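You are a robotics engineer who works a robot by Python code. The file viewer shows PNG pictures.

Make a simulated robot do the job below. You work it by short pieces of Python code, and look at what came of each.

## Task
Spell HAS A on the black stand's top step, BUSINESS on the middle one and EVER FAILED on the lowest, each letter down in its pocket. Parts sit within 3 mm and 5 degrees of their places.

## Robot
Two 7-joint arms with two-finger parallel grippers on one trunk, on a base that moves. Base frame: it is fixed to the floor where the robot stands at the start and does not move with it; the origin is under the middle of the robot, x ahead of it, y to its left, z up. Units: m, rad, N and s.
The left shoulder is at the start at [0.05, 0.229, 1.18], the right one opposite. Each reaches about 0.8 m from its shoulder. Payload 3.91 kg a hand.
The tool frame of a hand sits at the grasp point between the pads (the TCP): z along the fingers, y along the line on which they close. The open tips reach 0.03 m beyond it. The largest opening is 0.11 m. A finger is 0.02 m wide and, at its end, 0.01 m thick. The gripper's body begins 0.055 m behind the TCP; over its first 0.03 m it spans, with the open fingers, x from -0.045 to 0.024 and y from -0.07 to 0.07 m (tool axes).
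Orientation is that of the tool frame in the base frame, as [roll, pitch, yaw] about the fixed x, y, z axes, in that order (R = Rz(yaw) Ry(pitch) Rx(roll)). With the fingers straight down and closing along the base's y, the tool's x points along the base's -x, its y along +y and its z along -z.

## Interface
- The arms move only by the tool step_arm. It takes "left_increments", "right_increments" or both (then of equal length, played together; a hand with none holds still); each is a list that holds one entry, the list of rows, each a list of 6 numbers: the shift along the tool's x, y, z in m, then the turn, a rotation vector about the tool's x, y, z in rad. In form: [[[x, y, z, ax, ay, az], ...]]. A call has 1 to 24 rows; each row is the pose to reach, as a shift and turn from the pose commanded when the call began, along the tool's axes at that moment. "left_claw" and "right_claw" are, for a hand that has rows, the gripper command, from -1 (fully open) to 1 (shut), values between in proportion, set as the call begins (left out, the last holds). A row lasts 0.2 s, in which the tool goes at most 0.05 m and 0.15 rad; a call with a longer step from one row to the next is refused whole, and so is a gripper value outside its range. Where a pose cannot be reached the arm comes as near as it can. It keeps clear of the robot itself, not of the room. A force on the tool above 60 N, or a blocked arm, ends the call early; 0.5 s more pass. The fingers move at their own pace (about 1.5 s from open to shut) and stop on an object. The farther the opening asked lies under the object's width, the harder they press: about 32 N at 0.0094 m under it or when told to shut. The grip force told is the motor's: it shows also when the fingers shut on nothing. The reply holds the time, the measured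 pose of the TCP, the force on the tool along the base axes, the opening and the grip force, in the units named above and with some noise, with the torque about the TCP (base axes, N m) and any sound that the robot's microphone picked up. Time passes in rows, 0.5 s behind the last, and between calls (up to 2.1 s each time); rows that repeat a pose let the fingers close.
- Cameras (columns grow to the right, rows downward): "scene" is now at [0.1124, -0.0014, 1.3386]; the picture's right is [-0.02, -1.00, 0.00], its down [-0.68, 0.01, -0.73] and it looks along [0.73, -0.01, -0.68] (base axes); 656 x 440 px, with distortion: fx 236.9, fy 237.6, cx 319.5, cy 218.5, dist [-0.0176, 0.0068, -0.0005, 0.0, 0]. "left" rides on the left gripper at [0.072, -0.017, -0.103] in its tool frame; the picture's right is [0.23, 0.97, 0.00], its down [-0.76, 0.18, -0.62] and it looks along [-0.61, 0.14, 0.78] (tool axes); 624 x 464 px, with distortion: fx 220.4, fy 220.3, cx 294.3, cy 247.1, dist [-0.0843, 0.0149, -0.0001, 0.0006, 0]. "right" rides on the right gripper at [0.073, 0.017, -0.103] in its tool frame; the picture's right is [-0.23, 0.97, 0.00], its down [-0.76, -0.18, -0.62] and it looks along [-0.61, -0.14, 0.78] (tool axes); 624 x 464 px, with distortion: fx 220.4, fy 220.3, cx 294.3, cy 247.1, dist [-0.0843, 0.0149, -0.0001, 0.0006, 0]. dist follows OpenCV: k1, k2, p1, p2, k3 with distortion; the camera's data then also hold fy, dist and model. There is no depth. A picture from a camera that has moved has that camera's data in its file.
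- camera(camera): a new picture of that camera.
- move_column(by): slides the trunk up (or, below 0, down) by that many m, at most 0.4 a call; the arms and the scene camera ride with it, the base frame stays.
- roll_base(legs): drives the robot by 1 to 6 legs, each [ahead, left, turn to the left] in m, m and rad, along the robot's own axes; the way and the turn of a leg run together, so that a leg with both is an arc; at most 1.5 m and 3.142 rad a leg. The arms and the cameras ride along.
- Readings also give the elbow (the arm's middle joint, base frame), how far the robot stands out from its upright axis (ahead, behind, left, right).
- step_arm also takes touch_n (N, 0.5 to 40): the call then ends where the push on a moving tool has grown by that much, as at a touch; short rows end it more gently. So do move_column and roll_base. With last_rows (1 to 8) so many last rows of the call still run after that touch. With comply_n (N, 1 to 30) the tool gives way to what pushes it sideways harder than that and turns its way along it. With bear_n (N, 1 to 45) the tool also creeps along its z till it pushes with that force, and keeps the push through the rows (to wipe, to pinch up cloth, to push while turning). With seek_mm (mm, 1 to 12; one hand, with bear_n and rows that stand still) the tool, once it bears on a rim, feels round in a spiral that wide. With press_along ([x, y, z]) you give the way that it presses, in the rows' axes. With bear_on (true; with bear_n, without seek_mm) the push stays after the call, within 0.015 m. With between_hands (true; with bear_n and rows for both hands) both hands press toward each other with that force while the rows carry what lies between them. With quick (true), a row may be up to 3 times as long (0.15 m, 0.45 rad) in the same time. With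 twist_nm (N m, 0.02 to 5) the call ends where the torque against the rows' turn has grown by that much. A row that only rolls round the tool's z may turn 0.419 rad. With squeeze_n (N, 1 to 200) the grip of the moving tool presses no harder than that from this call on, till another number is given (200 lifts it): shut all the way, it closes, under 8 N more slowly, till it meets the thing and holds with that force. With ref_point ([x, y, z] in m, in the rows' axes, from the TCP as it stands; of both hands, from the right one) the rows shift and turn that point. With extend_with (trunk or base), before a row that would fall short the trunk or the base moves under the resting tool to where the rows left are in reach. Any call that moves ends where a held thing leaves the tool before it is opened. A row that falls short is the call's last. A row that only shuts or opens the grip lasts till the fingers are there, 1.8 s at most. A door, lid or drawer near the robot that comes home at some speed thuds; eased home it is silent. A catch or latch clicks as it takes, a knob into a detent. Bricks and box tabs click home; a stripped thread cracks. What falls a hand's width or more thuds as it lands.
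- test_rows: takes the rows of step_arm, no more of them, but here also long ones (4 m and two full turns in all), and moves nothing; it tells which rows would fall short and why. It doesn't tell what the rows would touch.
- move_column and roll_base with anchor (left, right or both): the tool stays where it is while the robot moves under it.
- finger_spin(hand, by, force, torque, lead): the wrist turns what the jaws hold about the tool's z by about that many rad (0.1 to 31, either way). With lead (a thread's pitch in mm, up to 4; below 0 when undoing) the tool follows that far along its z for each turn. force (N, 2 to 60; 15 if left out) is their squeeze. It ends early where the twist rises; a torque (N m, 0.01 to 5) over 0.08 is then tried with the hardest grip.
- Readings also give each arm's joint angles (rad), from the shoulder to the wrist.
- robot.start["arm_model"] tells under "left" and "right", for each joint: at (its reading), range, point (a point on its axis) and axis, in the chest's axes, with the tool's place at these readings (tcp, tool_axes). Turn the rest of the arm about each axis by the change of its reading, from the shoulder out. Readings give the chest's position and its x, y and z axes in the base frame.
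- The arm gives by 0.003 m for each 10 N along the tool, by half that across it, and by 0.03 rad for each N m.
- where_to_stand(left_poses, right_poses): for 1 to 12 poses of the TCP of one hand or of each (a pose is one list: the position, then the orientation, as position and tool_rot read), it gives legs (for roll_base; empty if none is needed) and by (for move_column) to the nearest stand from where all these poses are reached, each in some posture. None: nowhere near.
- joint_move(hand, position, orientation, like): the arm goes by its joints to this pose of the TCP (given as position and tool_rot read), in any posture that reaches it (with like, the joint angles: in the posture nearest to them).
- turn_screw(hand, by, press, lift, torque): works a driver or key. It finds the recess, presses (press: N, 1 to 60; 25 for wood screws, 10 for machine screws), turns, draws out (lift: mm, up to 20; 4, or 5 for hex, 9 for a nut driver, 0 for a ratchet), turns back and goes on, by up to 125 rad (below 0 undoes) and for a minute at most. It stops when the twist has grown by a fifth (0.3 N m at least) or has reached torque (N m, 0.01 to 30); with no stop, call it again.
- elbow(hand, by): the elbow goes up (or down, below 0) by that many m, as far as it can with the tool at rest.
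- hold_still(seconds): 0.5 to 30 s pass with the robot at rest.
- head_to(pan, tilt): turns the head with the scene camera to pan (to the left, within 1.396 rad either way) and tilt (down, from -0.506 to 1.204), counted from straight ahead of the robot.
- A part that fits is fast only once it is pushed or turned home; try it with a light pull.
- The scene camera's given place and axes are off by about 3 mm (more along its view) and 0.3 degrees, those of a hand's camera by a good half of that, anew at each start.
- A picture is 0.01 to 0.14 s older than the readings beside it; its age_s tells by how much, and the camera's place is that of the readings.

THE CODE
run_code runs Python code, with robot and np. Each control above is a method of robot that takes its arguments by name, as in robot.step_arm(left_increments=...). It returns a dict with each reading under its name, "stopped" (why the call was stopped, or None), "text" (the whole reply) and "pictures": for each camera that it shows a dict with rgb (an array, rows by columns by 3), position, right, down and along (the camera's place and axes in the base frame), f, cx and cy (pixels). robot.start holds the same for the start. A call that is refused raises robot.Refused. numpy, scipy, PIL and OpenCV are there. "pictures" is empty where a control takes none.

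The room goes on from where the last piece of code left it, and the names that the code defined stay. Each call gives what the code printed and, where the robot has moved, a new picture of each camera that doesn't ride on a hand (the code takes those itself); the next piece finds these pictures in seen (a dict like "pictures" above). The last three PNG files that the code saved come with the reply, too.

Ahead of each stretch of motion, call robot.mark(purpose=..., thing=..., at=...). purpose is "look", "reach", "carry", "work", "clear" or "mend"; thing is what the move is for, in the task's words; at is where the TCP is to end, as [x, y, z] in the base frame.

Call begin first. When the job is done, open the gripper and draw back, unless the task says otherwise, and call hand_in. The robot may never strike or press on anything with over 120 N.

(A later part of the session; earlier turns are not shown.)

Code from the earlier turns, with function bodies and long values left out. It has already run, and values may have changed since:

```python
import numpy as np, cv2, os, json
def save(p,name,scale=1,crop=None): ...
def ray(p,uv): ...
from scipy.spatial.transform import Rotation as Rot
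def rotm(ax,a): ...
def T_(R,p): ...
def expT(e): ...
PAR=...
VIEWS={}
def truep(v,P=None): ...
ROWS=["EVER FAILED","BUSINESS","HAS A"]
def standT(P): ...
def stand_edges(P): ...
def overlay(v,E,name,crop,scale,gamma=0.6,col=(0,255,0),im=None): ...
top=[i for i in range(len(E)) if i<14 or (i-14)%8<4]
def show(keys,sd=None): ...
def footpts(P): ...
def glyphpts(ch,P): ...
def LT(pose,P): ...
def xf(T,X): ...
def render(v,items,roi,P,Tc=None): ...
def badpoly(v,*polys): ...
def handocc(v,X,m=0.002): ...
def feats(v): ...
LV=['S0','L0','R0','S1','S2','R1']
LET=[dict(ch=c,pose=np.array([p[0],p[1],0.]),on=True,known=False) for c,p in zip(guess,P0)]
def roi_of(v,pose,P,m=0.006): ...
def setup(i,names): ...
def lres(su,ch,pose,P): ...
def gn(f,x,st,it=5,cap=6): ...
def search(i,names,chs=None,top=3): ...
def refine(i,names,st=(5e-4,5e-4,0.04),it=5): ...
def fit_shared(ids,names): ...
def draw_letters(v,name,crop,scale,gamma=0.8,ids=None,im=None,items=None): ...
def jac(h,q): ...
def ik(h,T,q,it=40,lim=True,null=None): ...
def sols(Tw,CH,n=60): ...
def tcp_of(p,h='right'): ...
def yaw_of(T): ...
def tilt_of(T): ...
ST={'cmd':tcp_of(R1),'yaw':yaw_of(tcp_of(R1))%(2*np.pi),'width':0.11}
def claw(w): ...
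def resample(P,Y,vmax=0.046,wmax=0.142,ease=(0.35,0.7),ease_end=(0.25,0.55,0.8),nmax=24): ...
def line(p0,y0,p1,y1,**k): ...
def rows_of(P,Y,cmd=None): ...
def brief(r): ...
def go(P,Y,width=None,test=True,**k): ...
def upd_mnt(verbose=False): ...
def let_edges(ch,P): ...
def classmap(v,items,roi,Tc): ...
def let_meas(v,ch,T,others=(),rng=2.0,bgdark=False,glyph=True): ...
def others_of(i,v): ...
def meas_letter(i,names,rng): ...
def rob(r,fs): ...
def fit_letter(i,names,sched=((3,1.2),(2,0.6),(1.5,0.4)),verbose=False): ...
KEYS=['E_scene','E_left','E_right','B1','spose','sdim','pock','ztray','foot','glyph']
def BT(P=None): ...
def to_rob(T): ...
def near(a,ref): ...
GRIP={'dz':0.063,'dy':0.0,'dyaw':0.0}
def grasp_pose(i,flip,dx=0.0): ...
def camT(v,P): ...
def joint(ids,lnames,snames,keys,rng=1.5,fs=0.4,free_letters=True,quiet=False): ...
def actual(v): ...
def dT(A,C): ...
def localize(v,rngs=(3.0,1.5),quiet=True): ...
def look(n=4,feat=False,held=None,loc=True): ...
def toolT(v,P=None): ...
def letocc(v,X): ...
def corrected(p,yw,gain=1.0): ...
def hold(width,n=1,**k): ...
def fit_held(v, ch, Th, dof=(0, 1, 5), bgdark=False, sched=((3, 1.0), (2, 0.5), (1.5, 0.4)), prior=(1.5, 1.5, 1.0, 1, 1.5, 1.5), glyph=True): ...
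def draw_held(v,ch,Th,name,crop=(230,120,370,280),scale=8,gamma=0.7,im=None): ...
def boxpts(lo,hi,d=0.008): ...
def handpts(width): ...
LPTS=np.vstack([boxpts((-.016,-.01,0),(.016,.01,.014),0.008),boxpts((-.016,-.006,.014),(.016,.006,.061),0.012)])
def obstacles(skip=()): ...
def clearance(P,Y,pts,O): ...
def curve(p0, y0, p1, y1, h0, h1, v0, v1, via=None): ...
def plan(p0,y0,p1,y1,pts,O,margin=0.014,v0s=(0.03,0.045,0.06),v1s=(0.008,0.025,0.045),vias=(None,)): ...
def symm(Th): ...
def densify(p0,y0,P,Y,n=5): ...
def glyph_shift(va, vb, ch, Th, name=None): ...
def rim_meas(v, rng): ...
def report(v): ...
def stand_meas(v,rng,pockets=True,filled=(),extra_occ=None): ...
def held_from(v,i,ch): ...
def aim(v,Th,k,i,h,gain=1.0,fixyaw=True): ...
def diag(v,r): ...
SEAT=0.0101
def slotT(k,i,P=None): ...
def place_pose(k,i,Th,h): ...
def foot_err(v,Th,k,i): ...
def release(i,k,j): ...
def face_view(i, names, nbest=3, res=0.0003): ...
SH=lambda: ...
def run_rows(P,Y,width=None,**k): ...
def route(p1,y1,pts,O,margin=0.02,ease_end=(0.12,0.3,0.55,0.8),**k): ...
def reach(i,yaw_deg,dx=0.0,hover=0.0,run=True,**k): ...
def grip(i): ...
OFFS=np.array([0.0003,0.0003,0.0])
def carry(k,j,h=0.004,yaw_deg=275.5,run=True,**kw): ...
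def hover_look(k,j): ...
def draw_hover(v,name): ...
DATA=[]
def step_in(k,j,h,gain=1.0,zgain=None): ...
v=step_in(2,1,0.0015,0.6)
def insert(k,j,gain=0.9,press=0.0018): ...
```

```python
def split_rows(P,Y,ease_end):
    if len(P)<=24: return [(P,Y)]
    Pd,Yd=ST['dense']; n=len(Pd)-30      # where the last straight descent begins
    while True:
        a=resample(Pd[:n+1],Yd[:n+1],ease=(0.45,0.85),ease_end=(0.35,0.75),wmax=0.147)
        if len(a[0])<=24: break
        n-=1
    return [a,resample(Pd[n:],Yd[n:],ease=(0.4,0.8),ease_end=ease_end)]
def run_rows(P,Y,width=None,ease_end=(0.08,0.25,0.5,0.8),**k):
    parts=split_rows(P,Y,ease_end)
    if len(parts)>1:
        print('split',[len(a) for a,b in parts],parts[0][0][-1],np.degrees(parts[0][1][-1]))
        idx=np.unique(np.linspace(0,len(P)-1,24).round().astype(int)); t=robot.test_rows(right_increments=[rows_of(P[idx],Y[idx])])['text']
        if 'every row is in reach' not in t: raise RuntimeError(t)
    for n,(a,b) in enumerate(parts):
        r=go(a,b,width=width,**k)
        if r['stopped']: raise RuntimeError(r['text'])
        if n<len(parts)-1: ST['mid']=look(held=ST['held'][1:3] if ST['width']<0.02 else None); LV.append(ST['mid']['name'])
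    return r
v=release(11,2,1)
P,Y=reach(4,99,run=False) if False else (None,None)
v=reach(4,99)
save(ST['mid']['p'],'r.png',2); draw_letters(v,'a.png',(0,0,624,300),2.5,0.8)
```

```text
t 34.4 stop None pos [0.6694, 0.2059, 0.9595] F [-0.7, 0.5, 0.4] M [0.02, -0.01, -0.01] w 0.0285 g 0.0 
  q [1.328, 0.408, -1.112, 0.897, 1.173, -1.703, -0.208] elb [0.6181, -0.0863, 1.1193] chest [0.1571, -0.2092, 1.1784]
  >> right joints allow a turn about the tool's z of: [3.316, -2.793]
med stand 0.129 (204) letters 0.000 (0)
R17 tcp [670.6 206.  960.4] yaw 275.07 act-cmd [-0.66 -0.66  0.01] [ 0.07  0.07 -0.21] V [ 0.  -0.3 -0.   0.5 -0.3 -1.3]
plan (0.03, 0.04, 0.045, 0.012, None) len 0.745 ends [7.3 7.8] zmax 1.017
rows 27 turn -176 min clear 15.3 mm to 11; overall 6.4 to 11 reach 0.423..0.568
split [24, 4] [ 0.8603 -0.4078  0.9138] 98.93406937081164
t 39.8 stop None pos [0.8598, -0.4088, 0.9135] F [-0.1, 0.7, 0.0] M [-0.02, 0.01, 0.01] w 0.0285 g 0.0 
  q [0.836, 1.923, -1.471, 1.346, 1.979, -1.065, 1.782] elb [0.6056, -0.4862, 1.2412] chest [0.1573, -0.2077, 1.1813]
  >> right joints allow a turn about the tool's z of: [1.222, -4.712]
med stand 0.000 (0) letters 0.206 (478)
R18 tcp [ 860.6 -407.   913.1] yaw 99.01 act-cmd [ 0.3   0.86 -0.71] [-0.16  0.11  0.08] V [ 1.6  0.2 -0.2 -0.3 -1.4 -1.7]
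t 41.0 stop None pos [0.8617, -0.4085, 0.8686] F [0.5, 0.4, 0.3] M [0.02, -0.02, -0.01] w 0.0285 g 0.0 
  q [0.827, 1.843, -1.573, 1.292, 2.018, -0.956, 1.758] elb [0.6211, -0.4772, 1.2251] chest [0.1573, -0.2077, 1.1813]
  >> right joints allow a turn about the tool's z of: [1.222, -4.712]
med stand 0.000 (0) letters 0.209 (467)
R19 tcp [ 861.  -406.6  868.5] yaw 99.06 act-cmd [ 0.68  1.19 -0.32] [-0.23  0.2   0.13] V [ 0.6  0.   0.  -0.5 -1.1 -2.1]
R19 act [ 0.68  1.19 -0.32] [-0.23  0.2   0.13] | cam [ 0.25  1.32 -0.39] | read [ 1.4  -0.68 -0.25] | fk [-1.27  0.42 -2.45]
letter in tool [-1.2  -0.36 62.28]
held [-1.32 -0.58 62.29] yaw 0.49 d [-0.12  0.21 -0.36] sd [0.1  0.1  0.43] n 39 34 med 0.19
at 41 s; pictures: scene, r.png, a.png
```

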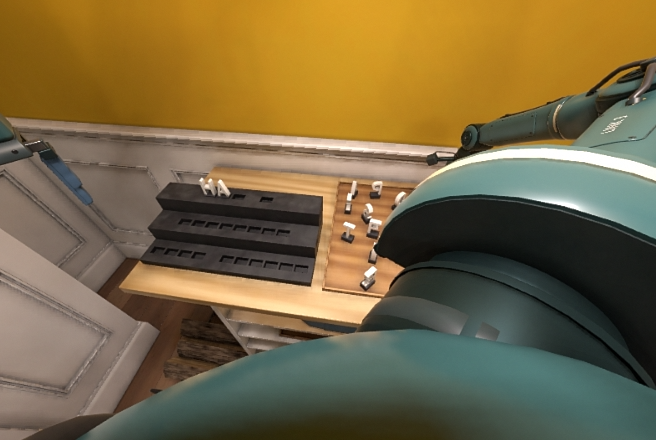

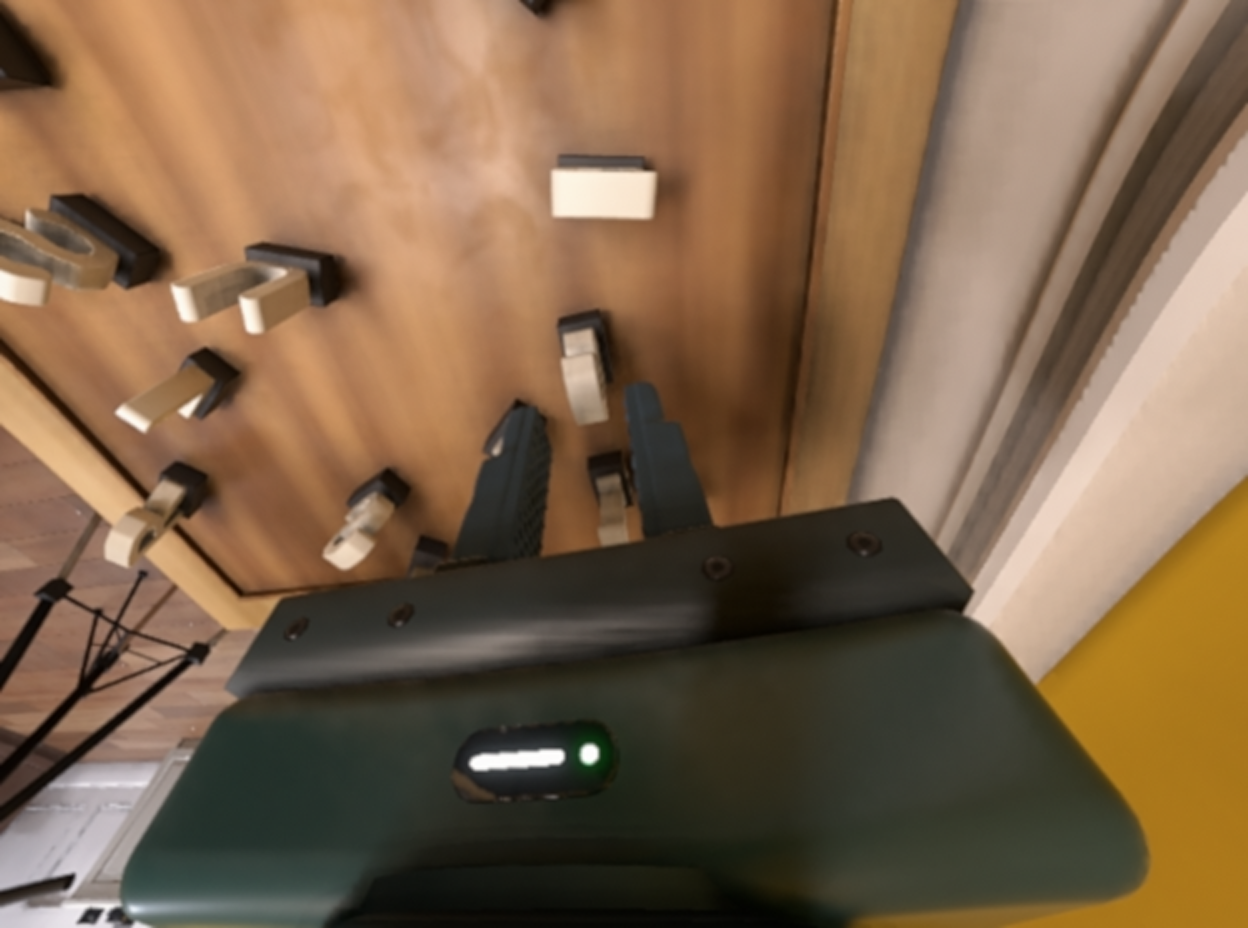

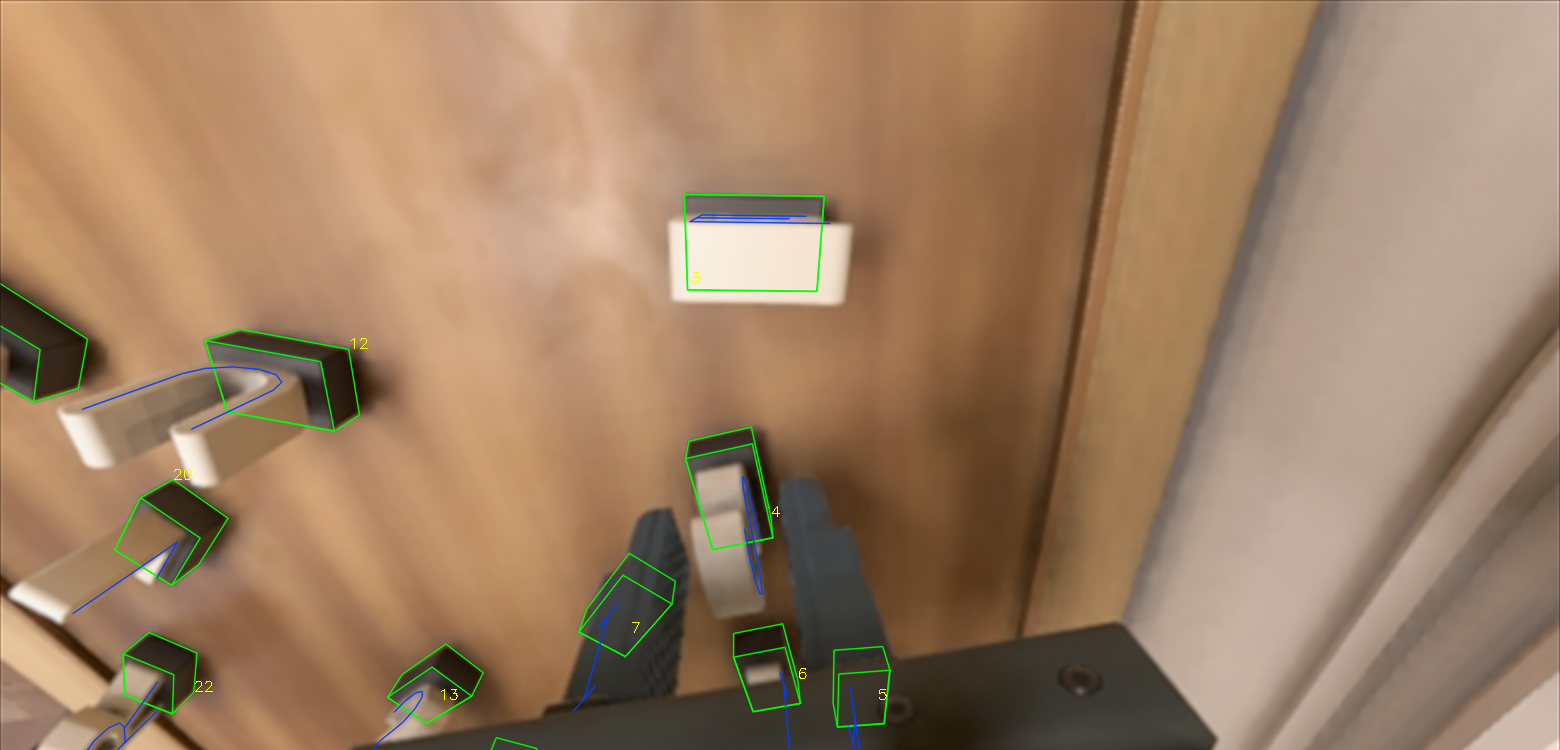

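```python
Ti=np.linalg.inv(standT(PAR))
def xz(n,uv):
    q=truep(VIEWS[n]); o=xf(Ti,q['position']); d=Ti[:3,:3]@ray(q,uv)[0]; return o[[0,2]],d[[0,2]]
def inter(a,b):
    t=np.linalg.solve(np.c_[a[1],-b[1]],b[0]-a[0]); return a[0]+t[0]*a[1]+[0,PAR['spose'][3]]
print('yellow edge',inter(xz('S0',(326+100/4,120+66/4)),xz('R18',(1150/2,562/2))))
print('table back',inter(xz('S0',(326+100/4,120+203/4)),xz('R18',(905/2,270/2))))
for uv in ((1085/2,250/2),(1120/2,290/2),(1150/2,330/2),(1180/2,400/2),(1150/2,562/2)):
    o,d=xz('R18',uv); print(uv,[(X,round(float(o[1]+d[1]*(X-o[0])/d[0]+PAR['spose'][3]),3)) for X in (0.46,0.48,0.5,0.52)])
for i in (5,3,0,6): print(i,xf(Ti,LT(LET[i]['pose'],PAR)[:3,3]))
SV=['S0','L0','R0','S1','S2','L1','R1','R2','R3','R6','R7','R14','R15']
for it in range(2): sd=joint(range(24),LV,SV,KEYS)
show(KEYS,sd)
for i in (13,22,5,6,7,20,14): fit_letter(i,LV,verbose=True)
```

```text
yellow edge [0.4846 0.9323]
table back [0.4693 0.7859]
(542.5, 125.0) [(0.46, 0.884), (0.48, 0.865), (0.5, 0.846), (0.52, 0.826)]
(560.0, 145.0) [(0.46, 0.899), (0.48, 0.882), (0.5, 0.865), (0.52, 0.848)]
(575.0, 165.0) [(0.46, 0.911), (0.48, 0.896), (0.5, 0.881), (0.52, 0.865)]
(590.0, 200.0) [(0.46, 0.926), (0.48, 0.913), (0.5, 0.9), (0.52, 0.887)]
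(575.0, 281.0) [(0.46, 0.945), (0.48, 0.935), (0.5, 0.924), (0.52, 0.914)]
5 [ 0.343  -0.687   0.0051]
3 [ 0.3219 -0.5244  0.0051]
0 [ 0.3482 -0.3104  0.0051]
6 [ 0.3063 -0.6697  0.0051]
med stand 0.083 (3786) letters 0.156 (7559)
med stand 0.083 (3800) letters 0.156 (7527)
E_scene [-0.71  3.41  8.67 -2.89  2.04  2.71] +-[0.65 1.05 0.9  1.11 1.07 0.94]
E_left [ 0.09 -2.19 -1.31  1.94  3.42 -3.33] +-[0.64 0.92 1.   1.24 1.19 1.15]
E_right [ 1.69  0.37 -3.34 -3.07  1.26 -0.39] +-[0.25 0.73 0.9  0.49 0.64 0.69]
B1 [ 1.31 -1.31 -0.11] +-[0.56 0.63 1.  ]
spose [500.93 148.98  95.82 801.02] +-[0.65 0.57 1.2  1.15]
sdim [449.94  70.02  18.44  45.03] +-[0.09 0.02 0.14 0.03]
pock [38.98 33.09 21.06 34.98  0.   11.45 -0.01] +-[0.02 0.06 0.06 0.02 0.02 0.09 0.02]
ztray [806.17] +-[1.14]
foot [31.87 19.89 14.01] +-[0.04 0.03 0.06]
glyph [11.91 39.27  3.68 12.06  3.31] +-[0.06 0.13 0.04 0.05 0.12]
13 S [ 728.4 -489.2] 30.0 d [-0. -0. -0.] n 142 med 0.16 sd [0.15 0.14 0.59]
22 R [ 598.3 -475.5] 48.2 d [0. 0. 0.] n 181 med 0.18 sd [0.19 0.14 0.59]
5 A [ 908.  -502.2] 91.7 d [ 0. -0.  0.] n 177 med 0.13 sd [0.2  0.11 1.02]
6 I [ 869.8 -488.4] 100.7 d [-0.  0.  0.] n 259 med 0.11 sd [0.06 0.07 0.36]
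7 I [ 819.3 -452.9] 48.0 d [-0. -0.  0.] n 494 med 0.18 sd [0.04 0.04 0.2 ]
20 L [ 658.8 -408.2] 215.0 d [ 0. -0.  0.] n 281 med 0.17 sd [0.05 0.06 0.3 ]
14 V [ 738.4 -552.6] 62.1 d [ 0.3  0.7 -0.4] n 17 med 0.04 sd [2.23 4.26 2.94]
at 41 s; pictures: none, as the robot has not moved
```

```python
_obs=obstacles
def obstacles(skip=()):
    O=_obs(skip); O.append((np.linalg.inv(to_rob(standT(PAR))),np.array([0.55,-0.3,0.3]),np.array([0.1,1.0,0.5]),'wall')); return O
Th=grip(4)
v=carry(2,2); draw_hover(v,'a.png')
```

```text
t 41.8 stop None pos [0.8617, -0.4085, 0.8685] F [0.1, -0.3, 0.2] M [0.01, -0.01, -0.01] w 0.0119 g 31.9 
  q [0.827, 1.843, -1.573, 1.292, 2.018, -0.956, 1.758] elb [0.6206, -0.4751, 1.2249] chest [0.1573, -0.2077, 1.1813]
  >> right joints allow a turn about the tool's z of: [1.222, -4.712]
med stand 0.000 (0) letters 0.187 (408)
R20 tcp [ 860.  -406.4  868.3] yaw 99.04 act-cmd [-0.28  1.43 -0.56] [-0.22  0.16  0.11] V [-0.4 -0.2  0.  -0.2 -0.8 -1.6]
held [-1.34  0.7  62.13] yaw 0.15 d [-0.03 -0.72  0.03] sd [0.11 0.25 0.9 ] n 26 2 med 0.10
plan (0.03, 0.065, 0.015, 0.03, None) len 0.691 ends [21.5  3.9] zmax 1.014
rows 27 turn 177 min clear 18.8 mm to 3; overall 4.3 to step2 reach 0.418..0.535
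split [24, 2] [0.6743 0.1655 0.9906] 275.64885635932444
t 47.0 stop None pos [0.675, 0.1666, 0.9907] F [0.2, 0.1, -0.3] M [-0.02, 0.01, 0.0] w 0.0119 g 31.6 
  q [1.333, 0.567, -1.115, 1.138, 1.25, -1.775, -0.134] elb [0.6464, -0.1281, 1.1233] chest [0.1574, -0.2077, 1.1818]
  >> right joints allow a turn about the tool's z of: [3.142, -2.793]
med stand 0.083 (173) letters 0.000 (0)
R21 tcp [675.2 167.1 990.7] yaw 275.62 act-cmd [0.87 1.62 0.03] [-0.07  0.14 -0.03] V [ 0.1  1.1 -0.  -0.6  0.5 -0.3]
t 47.8 stop None pos [0.6751, 0.1678, 0.9754] F [0.3, 0.5, 0.0] M [0.01, 0.0, 0.01] w 0.0119 g 32.5 
  q [1.307, 0.567, -1.119, 1.138, 1.239, -1.749, -0.134] elb [0.6466, -0.1285, 1.1186] chest [0.1574, -0.2076, 1.1818]
  >> right joints allow a turn about the tool's z of: [3.316, -2.793]
med stand 0.113 (186) letters 0.000 (0)
R22 tcp [674.8 167.  976.8] yaw 275.52 act-cmd [0.44 1.53 1.15] [-0.02  0.07 -0.12] V [ 0.2  1.1  0.6 -0.   1.7 -1.2]
R22 act [0.44 1.53 1.15] [-0.02  0.07 -0.12] | cam [0.71 0.25 0.92] | read [ 0.76  2.33 -0.24] | fk [-1.41  1.19 -2.01]
glyph shift px [0.15 0.08] corr 0.89
foot vs pocket mm [-1.2   0.19  5.15] deg [-0.27 -0.2  -0.12]
at 48 s; pictures: scene, held.png, a.png
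```

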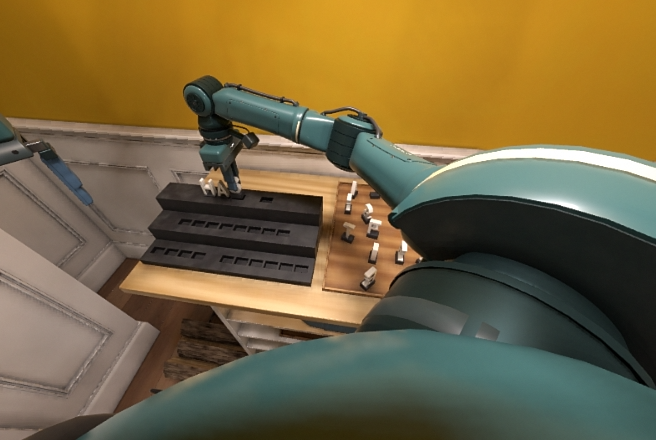

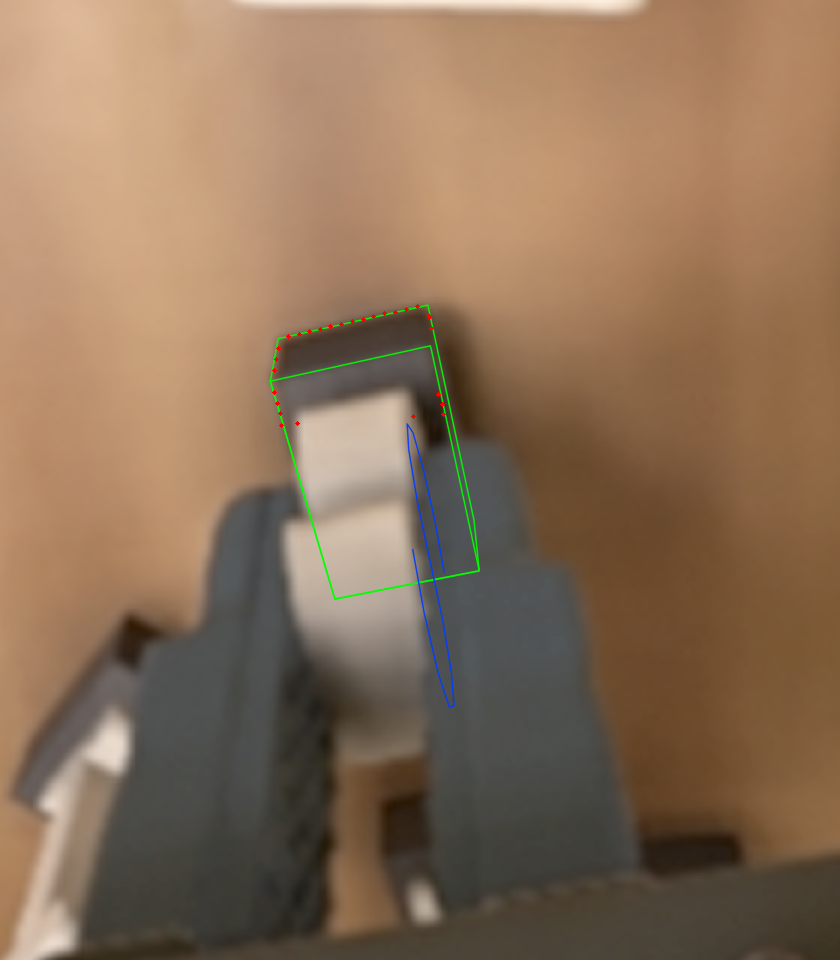

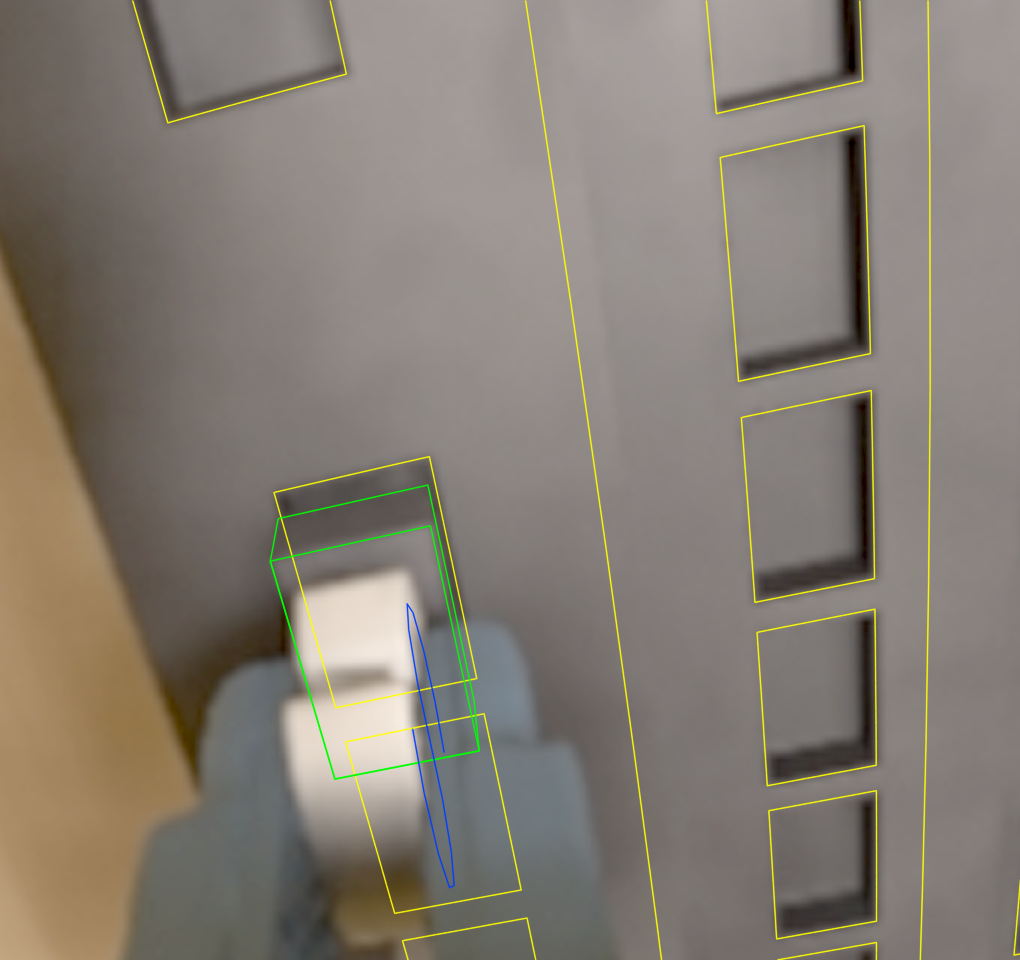

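```python
for n,i in (('R5',10),('R13',11),('R20',4)):
    v=VIEWS[n]; localize(v,(1.5,)); T=np.linalg.inv(toolT(v))@LT(LET[i]['pose'],PAR); fit_held(v,LET[i]['ch'],symm(T),prior=(3,3,1,1,1,1.5))
def settle_in(k,j):
    e=ST['v']['e'][0]
    if np.abs(e[:2]).max()>0.00035 or e[2]>0.004:
        v=step_in(k,j,0.0015,0.7); e=v['e'][0]
        if np.abs(e[:2]).max()>0.0009:
            v=step_in(k,j,min(max(e[2]-0.0003,0.001),0.0015),0.9); e=v['e'][0]
    if np.abs(e[:2]).max()>0.0009: raise RuntimeError('not lined up')
    return insert(k,j)
ok=settle_in(2,2)
```

```text
held [ 0.18  0.43 63.07] yaw 0.21 d [0.01 0.5  0.24] sd [0.11 0.16 0.74] n 31 14 med 0.10
held [ 0.11  0.83 61.67] yaw -0.39 d [-0.19 -1.65  0.08] sd [0.1  0.16 0.72] n 34 8 med 0.10
held [-1.34  0.72 62.13] yaw 0.10 d [-0.03 -0.75  0.08] sd [0.11 0.25 0.91] n 26 2 med 0.09
t 48.5 stop None pos [0.6735, 0.1659, 0.9717] F [-0.1, -0.3, -1.5] M [0.0, -0.02, 0.03] w 0.0119 g 31.9 
  q [1.299, 0.571, -1.119, 1.145, 1.237, -1.744, -0.131] elb [0.6441, -0.1328, 1.1158] chest [0.1574, -0.2076, 1.1817]
  >> right joints allow a turn about the tool's z of: [3.316, -2.793]
med stand 0.098 (182) letters 0.000 (0)
R23 tcp [674.6 166.1 972.4] yaw 275.49 act-cmd [0.29 1.44 0.11] [-0.1   0.16 -0.16] V [ 0.3 -0.8  0.1  0.   0.8 -1.6]
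R23 act [0.29 1.44 0.11] [-0.1   0.16 -0.16] | cam [0.73 1.96 0.71] | read [-0.79  1.28 -0.63] | fk [-1.62  0.82 -2.24]
glyph shift px [0.12 0.11] corr 0.89
foot vs pocket mm [-0.21 -0.21  0.8 ] deg [-0.37 -0.28 -0.16]
t 49.8 stop None pos [0.6744, 0.1648, 0.9604] F [0.5, 0.7, 2.0] M [0.04, -0.01, -0.04] w 0.0119 g 32.1 
  q [1.293, 0.578, -1.15, 1.143, 1.25, -1.71, -0.129] elb [0.6468, -0.1298, 1.1158] chest [0.1575, -0.2077, 1.1824]
  >> right joints allow a turn about the tool's z of: [3.316, -2.793]
med stand 0.091 (196) letters 0.000 (0)
R24 tcp [674.5 165.6 961.4] yaw 275.55 act-cmd [0.05 1.11 1.72] [ 0.02  0.14 -0.1 ] V [0.6 1.2 0.1 0.1 0.8 0.3]
R24 act [0.05 1.11 1.72] [ 0.02  0.14 -0.1 ] | cam [0.6  0.06 1.04] | read [-0.09  0.35  0.74] | fk [-1.15  0.31 -1.16]
glyph shift px [0.07 0.21] corr 0.88
foot vs pocket mm [  0.16  -0.25 -10.26] deg [-0.33 -0.16 -0.1 ]
IN
at 50 s; pictures: scene
```

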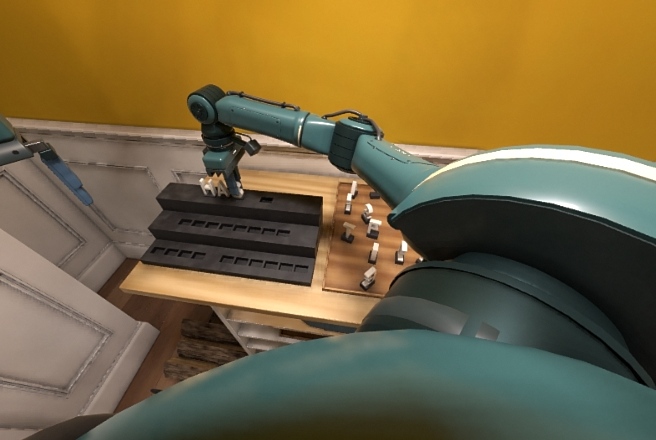

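```python
GRIP['dy']=0.00065; OFFT=np.array([0.0001,0.0006,-0.0003]); OFFS=np.array([0.0001,0.0006,0.0006])
def descend(i,gain=0.7):
    _,flip,dx=ST['grasp']; g,yw=grasp_pose(i,flip,dx); g,yw=corrected(g,near(yw,ST['yaw']),gain); c=ST['cmd'][:3,3]
    t=np.linspace(0,1,40); Pd=np.c_[c[:2]+(g[:2]-c[:2])*np.clip(t*4,0,1)[:,None],c[2]+(g[2]-c[2])*t]; Yd=ST['yaw']+(yw-ST['yaw'])*np.clip(t*4,0,1)
    P,Y=resample(Pd,Yd,vmax=0.02,ease=(0.5,),ease_end=(0.25,0.6)); D,who=clearance(*densify(c,ST['yaw'],P,Y),handpts(ST['width']),obstacles()); print('clear',round(D.min()*1000,1),who[D.argmin()])
    if D.min()<0.003: raise RuntimeError('too close')
    r=go(P,Y); v=look(); LV.append(v['name']); diag(v,r)
    Tl=np.linalg.inv(toolT(v))@LT(LET[i]['pose'],PAR); v['Tl']=fit_held(v,LET[i]['ch'],Tl); return v
v=release(4,2,2)
v=reach(5,272,hover=0.043)
draw_letters(v,'a.png',(0,0,624,300),2.5,0.8)
```

```text
t 50.6 stop None pos [0.6742, 0.1652, 0.9604] F [-0.2, -0.1, -0.1] M [0.03, -0.01, 0.03] w 0.0277 g 0.1 
  q [1.292, 0.578, -1.15, 1.147, 1.248, -1.709, -0.127] elb [0.6468, -0.1298, 1.1158] chest [0.1577, -0.2075, 1.1824]
  >> right joints allow a turn about the tool's z of: [3.316, -2.793]
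med stand 0.100 (193) letters 0.000 (0)
R25 tcp [674.4 165.6 961. ] yaw 275.51 act-cmd [-0.13  1.11  0.15] [-0.04  0.08 -0.14] V [ 0.2  0.8  0.4 -0.   1.9 -1.6]
plan (0.03, 0.04, 0.01, 0.012, None) len 0.771 ends [ 7.5 16.4] zmax 1.019
rows 20 turn -4 min clear 14.5 mm to 4; overall 6.7 to 4 reach 0.425..0.577
t 55.0 stop None pos [0.9058, -0.5009, 0.9122] F [0.5, -0.1, -0.6] M [-0.03, -0.02, 0.02] w 0.0277 g 0.2 
  q [1.026, 1.796, -1.682, 0.831, 2.121, -1.199, -1.637] elb [0.6239, -0.4757, 1.2032] chest [0.1572, -0.2082, 1.1787]
  >> right joints allow a turn about the tool's z of: [4.712, -1.396]
med stand 0.000 (0) letters 0.227 (457)
R26 tcp [ 907.  -500.8  912. ] yaw 271.61 act-cmd [-0.33  0.58 -0.42] [ 0.02  0.09 -0.13] V [-0.9 -0.4 -0.2 -0.7  1.5  1.5]
R26 act [-0.33  0.58 -0.42] [ 0.02  0.09 -0.13] | cam [-0.94  1.07 -0.32] | read [-1.5   0.5  -0.27] | fk [-2.5   1.17  1.84]
letter in tool [  0.04   0.05 105.88]
held [  0.13  -0.02 105.88] yaw -0.80 d [-0.09 -0.07  0.67] sd [0.15 0.09 0.49] n 39 29 med 0.13
at 55 s; pictures: scene, a.png
```

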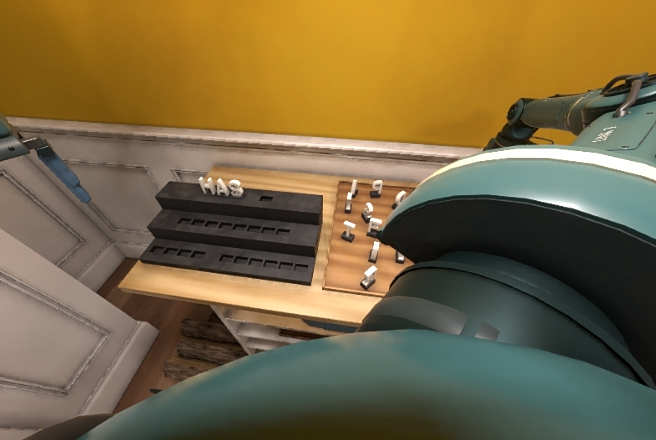

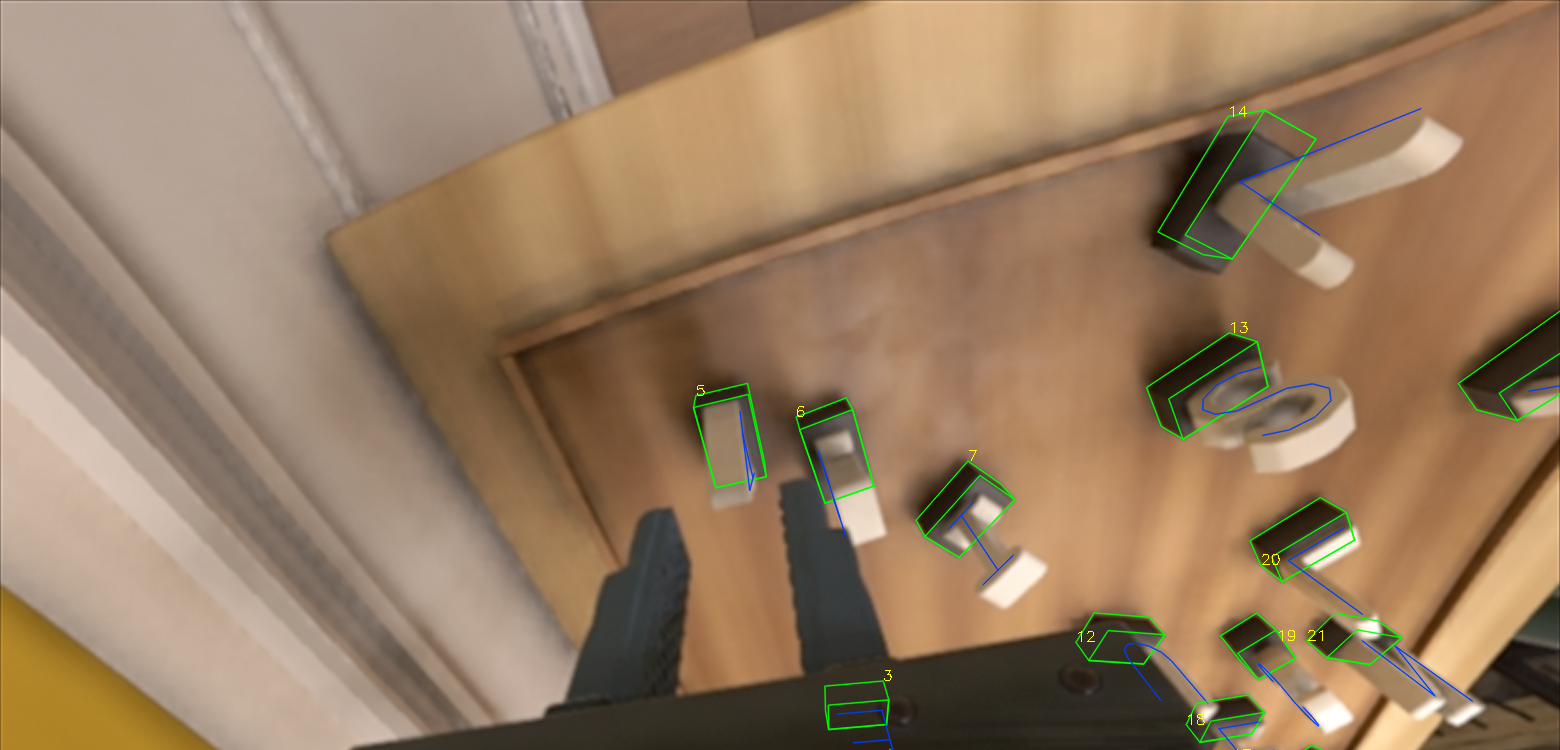

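```python
LET[14]['pose']+=[0.002,0.004,0]; fit_letter(14,['R26'],((8,3),(5,2),(3,1),(1.5,.4)),True); fit_letter(14,LV,verbose=True); LET[14]['sure']=True
YH=0.00065
def grip(i):
    ch=LET[i]['ch']; r=hold(0.0); LET[i]['on']=False
    if not 0.009<r['right_width']<0.014: raise RuntimeError('odd width')
    v=look(); T=np.linalg.inv(toolT(v))@LT(LET[i]['pose'],PAR)
    if ch in 'AHIUVT': T=symm(T)
    # the pads centre the letter and square it up: start from there
    rv=Rot.from_matrix(np.diag([1,-1,-1.]).T@T[:3,:3]).as_rotvec() if T[0,0]>0 else None
    R=np.diag([1,-1,-1.])@rotm((0,1,0),rv[1]) if rv is not None else np.diag([-1,1,-1.])
    print('moved by the pads: %.2f mm'%((YH-T[1,3])*1000))
    T=T_(R,[T[0,3],YH,T[2,3]]); Th=fit_held(v,ch,T,prior=(1.5,0.25,1,1,1.5,0.4)); v['Th']=Th; ST['held']=(i,ch,Th,v); draw_held(v,ch,Th,'held.png',scale=6)
    return Th
v=descend(5); Th=grip(5)
v=carry(2,4); draw_hover(v,'a.png')
assert np.abs(v['gs']).max()<0.8
ok=settle_in(2,4)
```

```text
14 V [ 740.5 -548.5] 60.7 d [ 0.1  0.1 -1.4] n 143 med 0.18 sd [0.12 0.07 0.48]
14 V [ 740.5 -548.5] 60.7 d [0. 0. 0.] n 159 med 0.17 sd [0.11 0.07 0.47]
clear 0.6 6
Traceback (most recent call last):
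  File "code46", line 15, in <module>
    v=descend(5); Th=grip(5)
  File "code45", line 7, in descend
    if D.min()<0.003: raise RuntimeError('too close')
                      ^^^^^^^^^^^^^^^^^^^^^^^^^^^^^^^
RuntimeError: too close
at 55 s; pictures: none, as the robot has not moved
```

```python
def handpts(width):
    w=width/2; o=[]
    for s in (1,-1):
        for x,y0,y1,z0,z1 in ((0.010,0,0.0108,0.002,0.03),(0.010,0,0.0148,-0.055,0.002)):
            ys=sorted([s*(w+y0),s*(w+y1)]); o.append(boxpts((-x,ys[0],z0),(x,ys[1],z1),0.01))
    b=boxpts((-0.045,-0.07,-0.085),(0.024,0.07,-0.055),0.012); o.append(b[b[:,2]>-0.06])
    o.append(boxpts((0.05,-0.01,-0.125),(0.10,0.045,-0.088),0.025))
    return np.vstack(o)
def descend(i,gain=0.7,width=None):
    _,flip,dx=ST['grasp']; g,yw=grasp_pose(i,flip,dx); g,yw=corrected(g,near(yw,ST['yaw']),gain); c=ST['cmd'][:3,3]
    t=np.linspace(0,1,40); Pd=np.c_[c[:2]+(g[:2]-c[:2])*np.clip(t*4,0,1)[:,None],c[2]+(g[2]-c[2])*t]; Yd=ST['yaw']+(yw-ST['yaw'])*np.clip(t*4,0,1)
    P,Y=resample(Pd,Yd,vmax=0.016,ease=(0.4,),ease_end=(0.3,0.7)); D,who=clearance(*densify(c,ST['yaw'],P,Y),handpts(width or ST['width']),obstacles()); print('clear',round(D.min()*1000,1),who[D.argmin()])
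    if D.min()<0.003: raise RuntimeError('too close')
    r=go(P,Y,width=width); v=look(); LV.append(v['name']); diag(v,r)
    Tl=np.linalg.inv(toolT(v))@LT(LET[i]['pose'],PAR); v['Tl']=fit_held(v,LET[i]['ch'],Tl); return v
v=descend(5,width=0.022); Th=grip(5)
v=carry(2,4); draw_hover(v,'a.png')
assert np.abs(v['gs']).max()<0.8
ok=settle_in(2,4)
```

```text
clear 4.1 5
t 56.3 stop None pos [0.9071, -0.5002, 0.8699] F [0.1, -0.4, 0.4] M [0.0, -0.01, 0.0] w 0.0218 g 0.0 
  q [1.031, 1.705, -1.869, 0.749, 2.288, -1.103, -1.705] elb [0.6379, -0.455, 1.1807] chest [0.1572, -0.2081, 1.1787]
  >> right joints allow a turn about the tool's z of: [4.712, -1.222]
med stand 0.000 (0) letters 0.288 (476)
R27 tcp [ 908.5 -500.1  869.7] yaw 271.66 act-cmd [0.83 1.15 0.23] [ 0.07  0.18 -0.17] V [ 0.4  0.4  0.9 -2.3  2.4  2.4]
R27 act [0.83 1.15 0.23] [ 0.07  0.18 -0.17] | cam [ 1.29 -0.11  0.5 ] | read [-0.53  1.01  0.44] | fk [-1.98  1.18  2.48]
held [ 0.73  0.81 63.52] yaw 0.03 d [ 0.06 -0.72 -0.11] sd [0.19 0.15 0.79] n 22 31 med 0.58
t 57.1 stop None pos [0.9071, -0.5003, 0.8699] F [0.8, 0.2, -0.1] M [-0.03, 0.01, -0.01] w 0.0116 g 32.1 
  q [1.031, 1.705, -1.869, 0.749, 2.288, -1.103, -1.705] elb [0.6379, -0.455, 1.1807] chest [0.1572, -0.2082, 1.1787]
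  >> right joints allow a turn about the tool's z of: [4.712, -1.222]
med stand 0.000 (0) letters 0.307 (474)
R28 tcp [ 908.4 -500.2  869.7] yaw 271.63 act-cmd [0.8  0.99 0.28] [ 0.06  0.16 -0.19] V [ 0.4  0.4  0.8 -2.4  2.1  2.5]
moved by the pads: -0.86 mm
held [ 0.63  0.33 63.59] yaw 0.01 d [ 0.    0.32 -0.01] sd [0.15 0.11 0.36] n 27 9 med 0.27
plan (0.03, 0.095, 0.015, 0.012, None) len 0.722 ends [9.4 3.4] zmax 1.003
rows 20 turn 4 min clear 14.8 mm to 6; overall 3.8 to step2 reach 0.414..0.584
t 61.4 stop None pos [0.6804, 0.0887, 0.9761] F [0.3, -0.5, -0.4] M [0.03, 0.01, -0.01] w 0.0116 g 31.7 
  q [1.18, 0.815, -1.019, 1.492, 1.281, -1.801, -0.054] elb [0.6745, -0.2072, 1.1017] chest [0.1587, -0.2083, 1.1792]
  >> right joints allow a turn about the tool's z of: [3.142, -2.967]
med stand 0.089 (154) letters 0.000 (0)
R29 tcp [679.3  88.8 976.9] yaw 275.49 act-cmd [-2.1  -0.65  0.44] [-0.1   0.07 -0.02] V [-0.6  0.5  0.8 -1.5 -0.1 -0.9]
R29 act [-2.1  -0.65  0.44] [-0.1   0.07 -0.02] | cam [-2.89 -1.65  0.64] | read [-1.05 -0.78 -0.4 ] | fk [-3.45 -0.82 -0.36]
glyph shift px [-0.07  0.24] corr 0.95
foot vs pocket mm [ 1.14 -2.39  3.84] deg [-0.08 -0.16 -0.02]
t 62.1 stop None pos [0.6831, 0.0898, 0.9753] F [0.3, 1.1, -0.3] M [0.03, -0.03, -0.02] w 0.0116 g 32.0 
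  q [1.18, 0.812, -1.021, 1.478, 1.278, -1.796, -0.065] elb [0.668, -0.2052, 1.104] chest [0.1587, -0.2084, 1.1792]
  >> right joints allow a turn about the tool's z of: [3.142, -2.967]
med stand 0.078 (162) letters 0.000 (0)
R30 tcp [682.3  90.1 975.1] yaw 275.50 act-cmd [-0.78 -0.34  0.78] [-0.    0.1  -0.01] V [ 0.8  0.2  0.1  0.3  1.3 -0.1]
R30 act [-0.78 -0.34  0.78] [-0.    0.1  -0.01] | cam [ 0.16 -0.66  0.71] | read [ 0.06 -0.64  1.02] | fk [-2.39 -0.73 -0.07]
glyph shift px [-0.05  0.24] corr 0.95
foot vs pocket mm [0.05 0.6  1.97] deg [-0.1  -0.06 -0.01]
t 63.4 stop None pos [0.6827, 0.0902, 0.9634] F [0.5, 0.5, 2.1] M [-0.07, -0.01, 0.02] w 0.0116 g 31.9 
  q [1.159, 0.81, -1.026, 1.473, 1.265, -1.773, -0.068] elb [0.6718, -0.2046, 1.1026] chest [0.1584, -0.2085, 1.1792]
  >> right joints allow a turn about the tool's z of: [3.142, -2.967]
med stand 0.095 (168) letters 0.000 (0)
R31 tcp [682.1  90.5 963.2] yaw 275.49 act-cmd [-0.35  0.08  2.57] [-0.02  0.05 -0.01] V [-0.1  0.6  0.1 -0.   0.8 -1.1]
R31 act [-0.35  0.08  2.57] [-0.02  0.05 -0.01] | cam [-0.39 -0.41  2.3 ] | read [ 0.2  -0.23  2.75] | fk [-1.69 -0.32  1.65]
glyph shift px [0.02 0.35] corr 0.94
foot vs pocket mm [-0.35  0.58 -9.87] deg [-0.05 -0.08 -0.01]
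IN
at 63 s; pictures: scene, held.png, a.png
```

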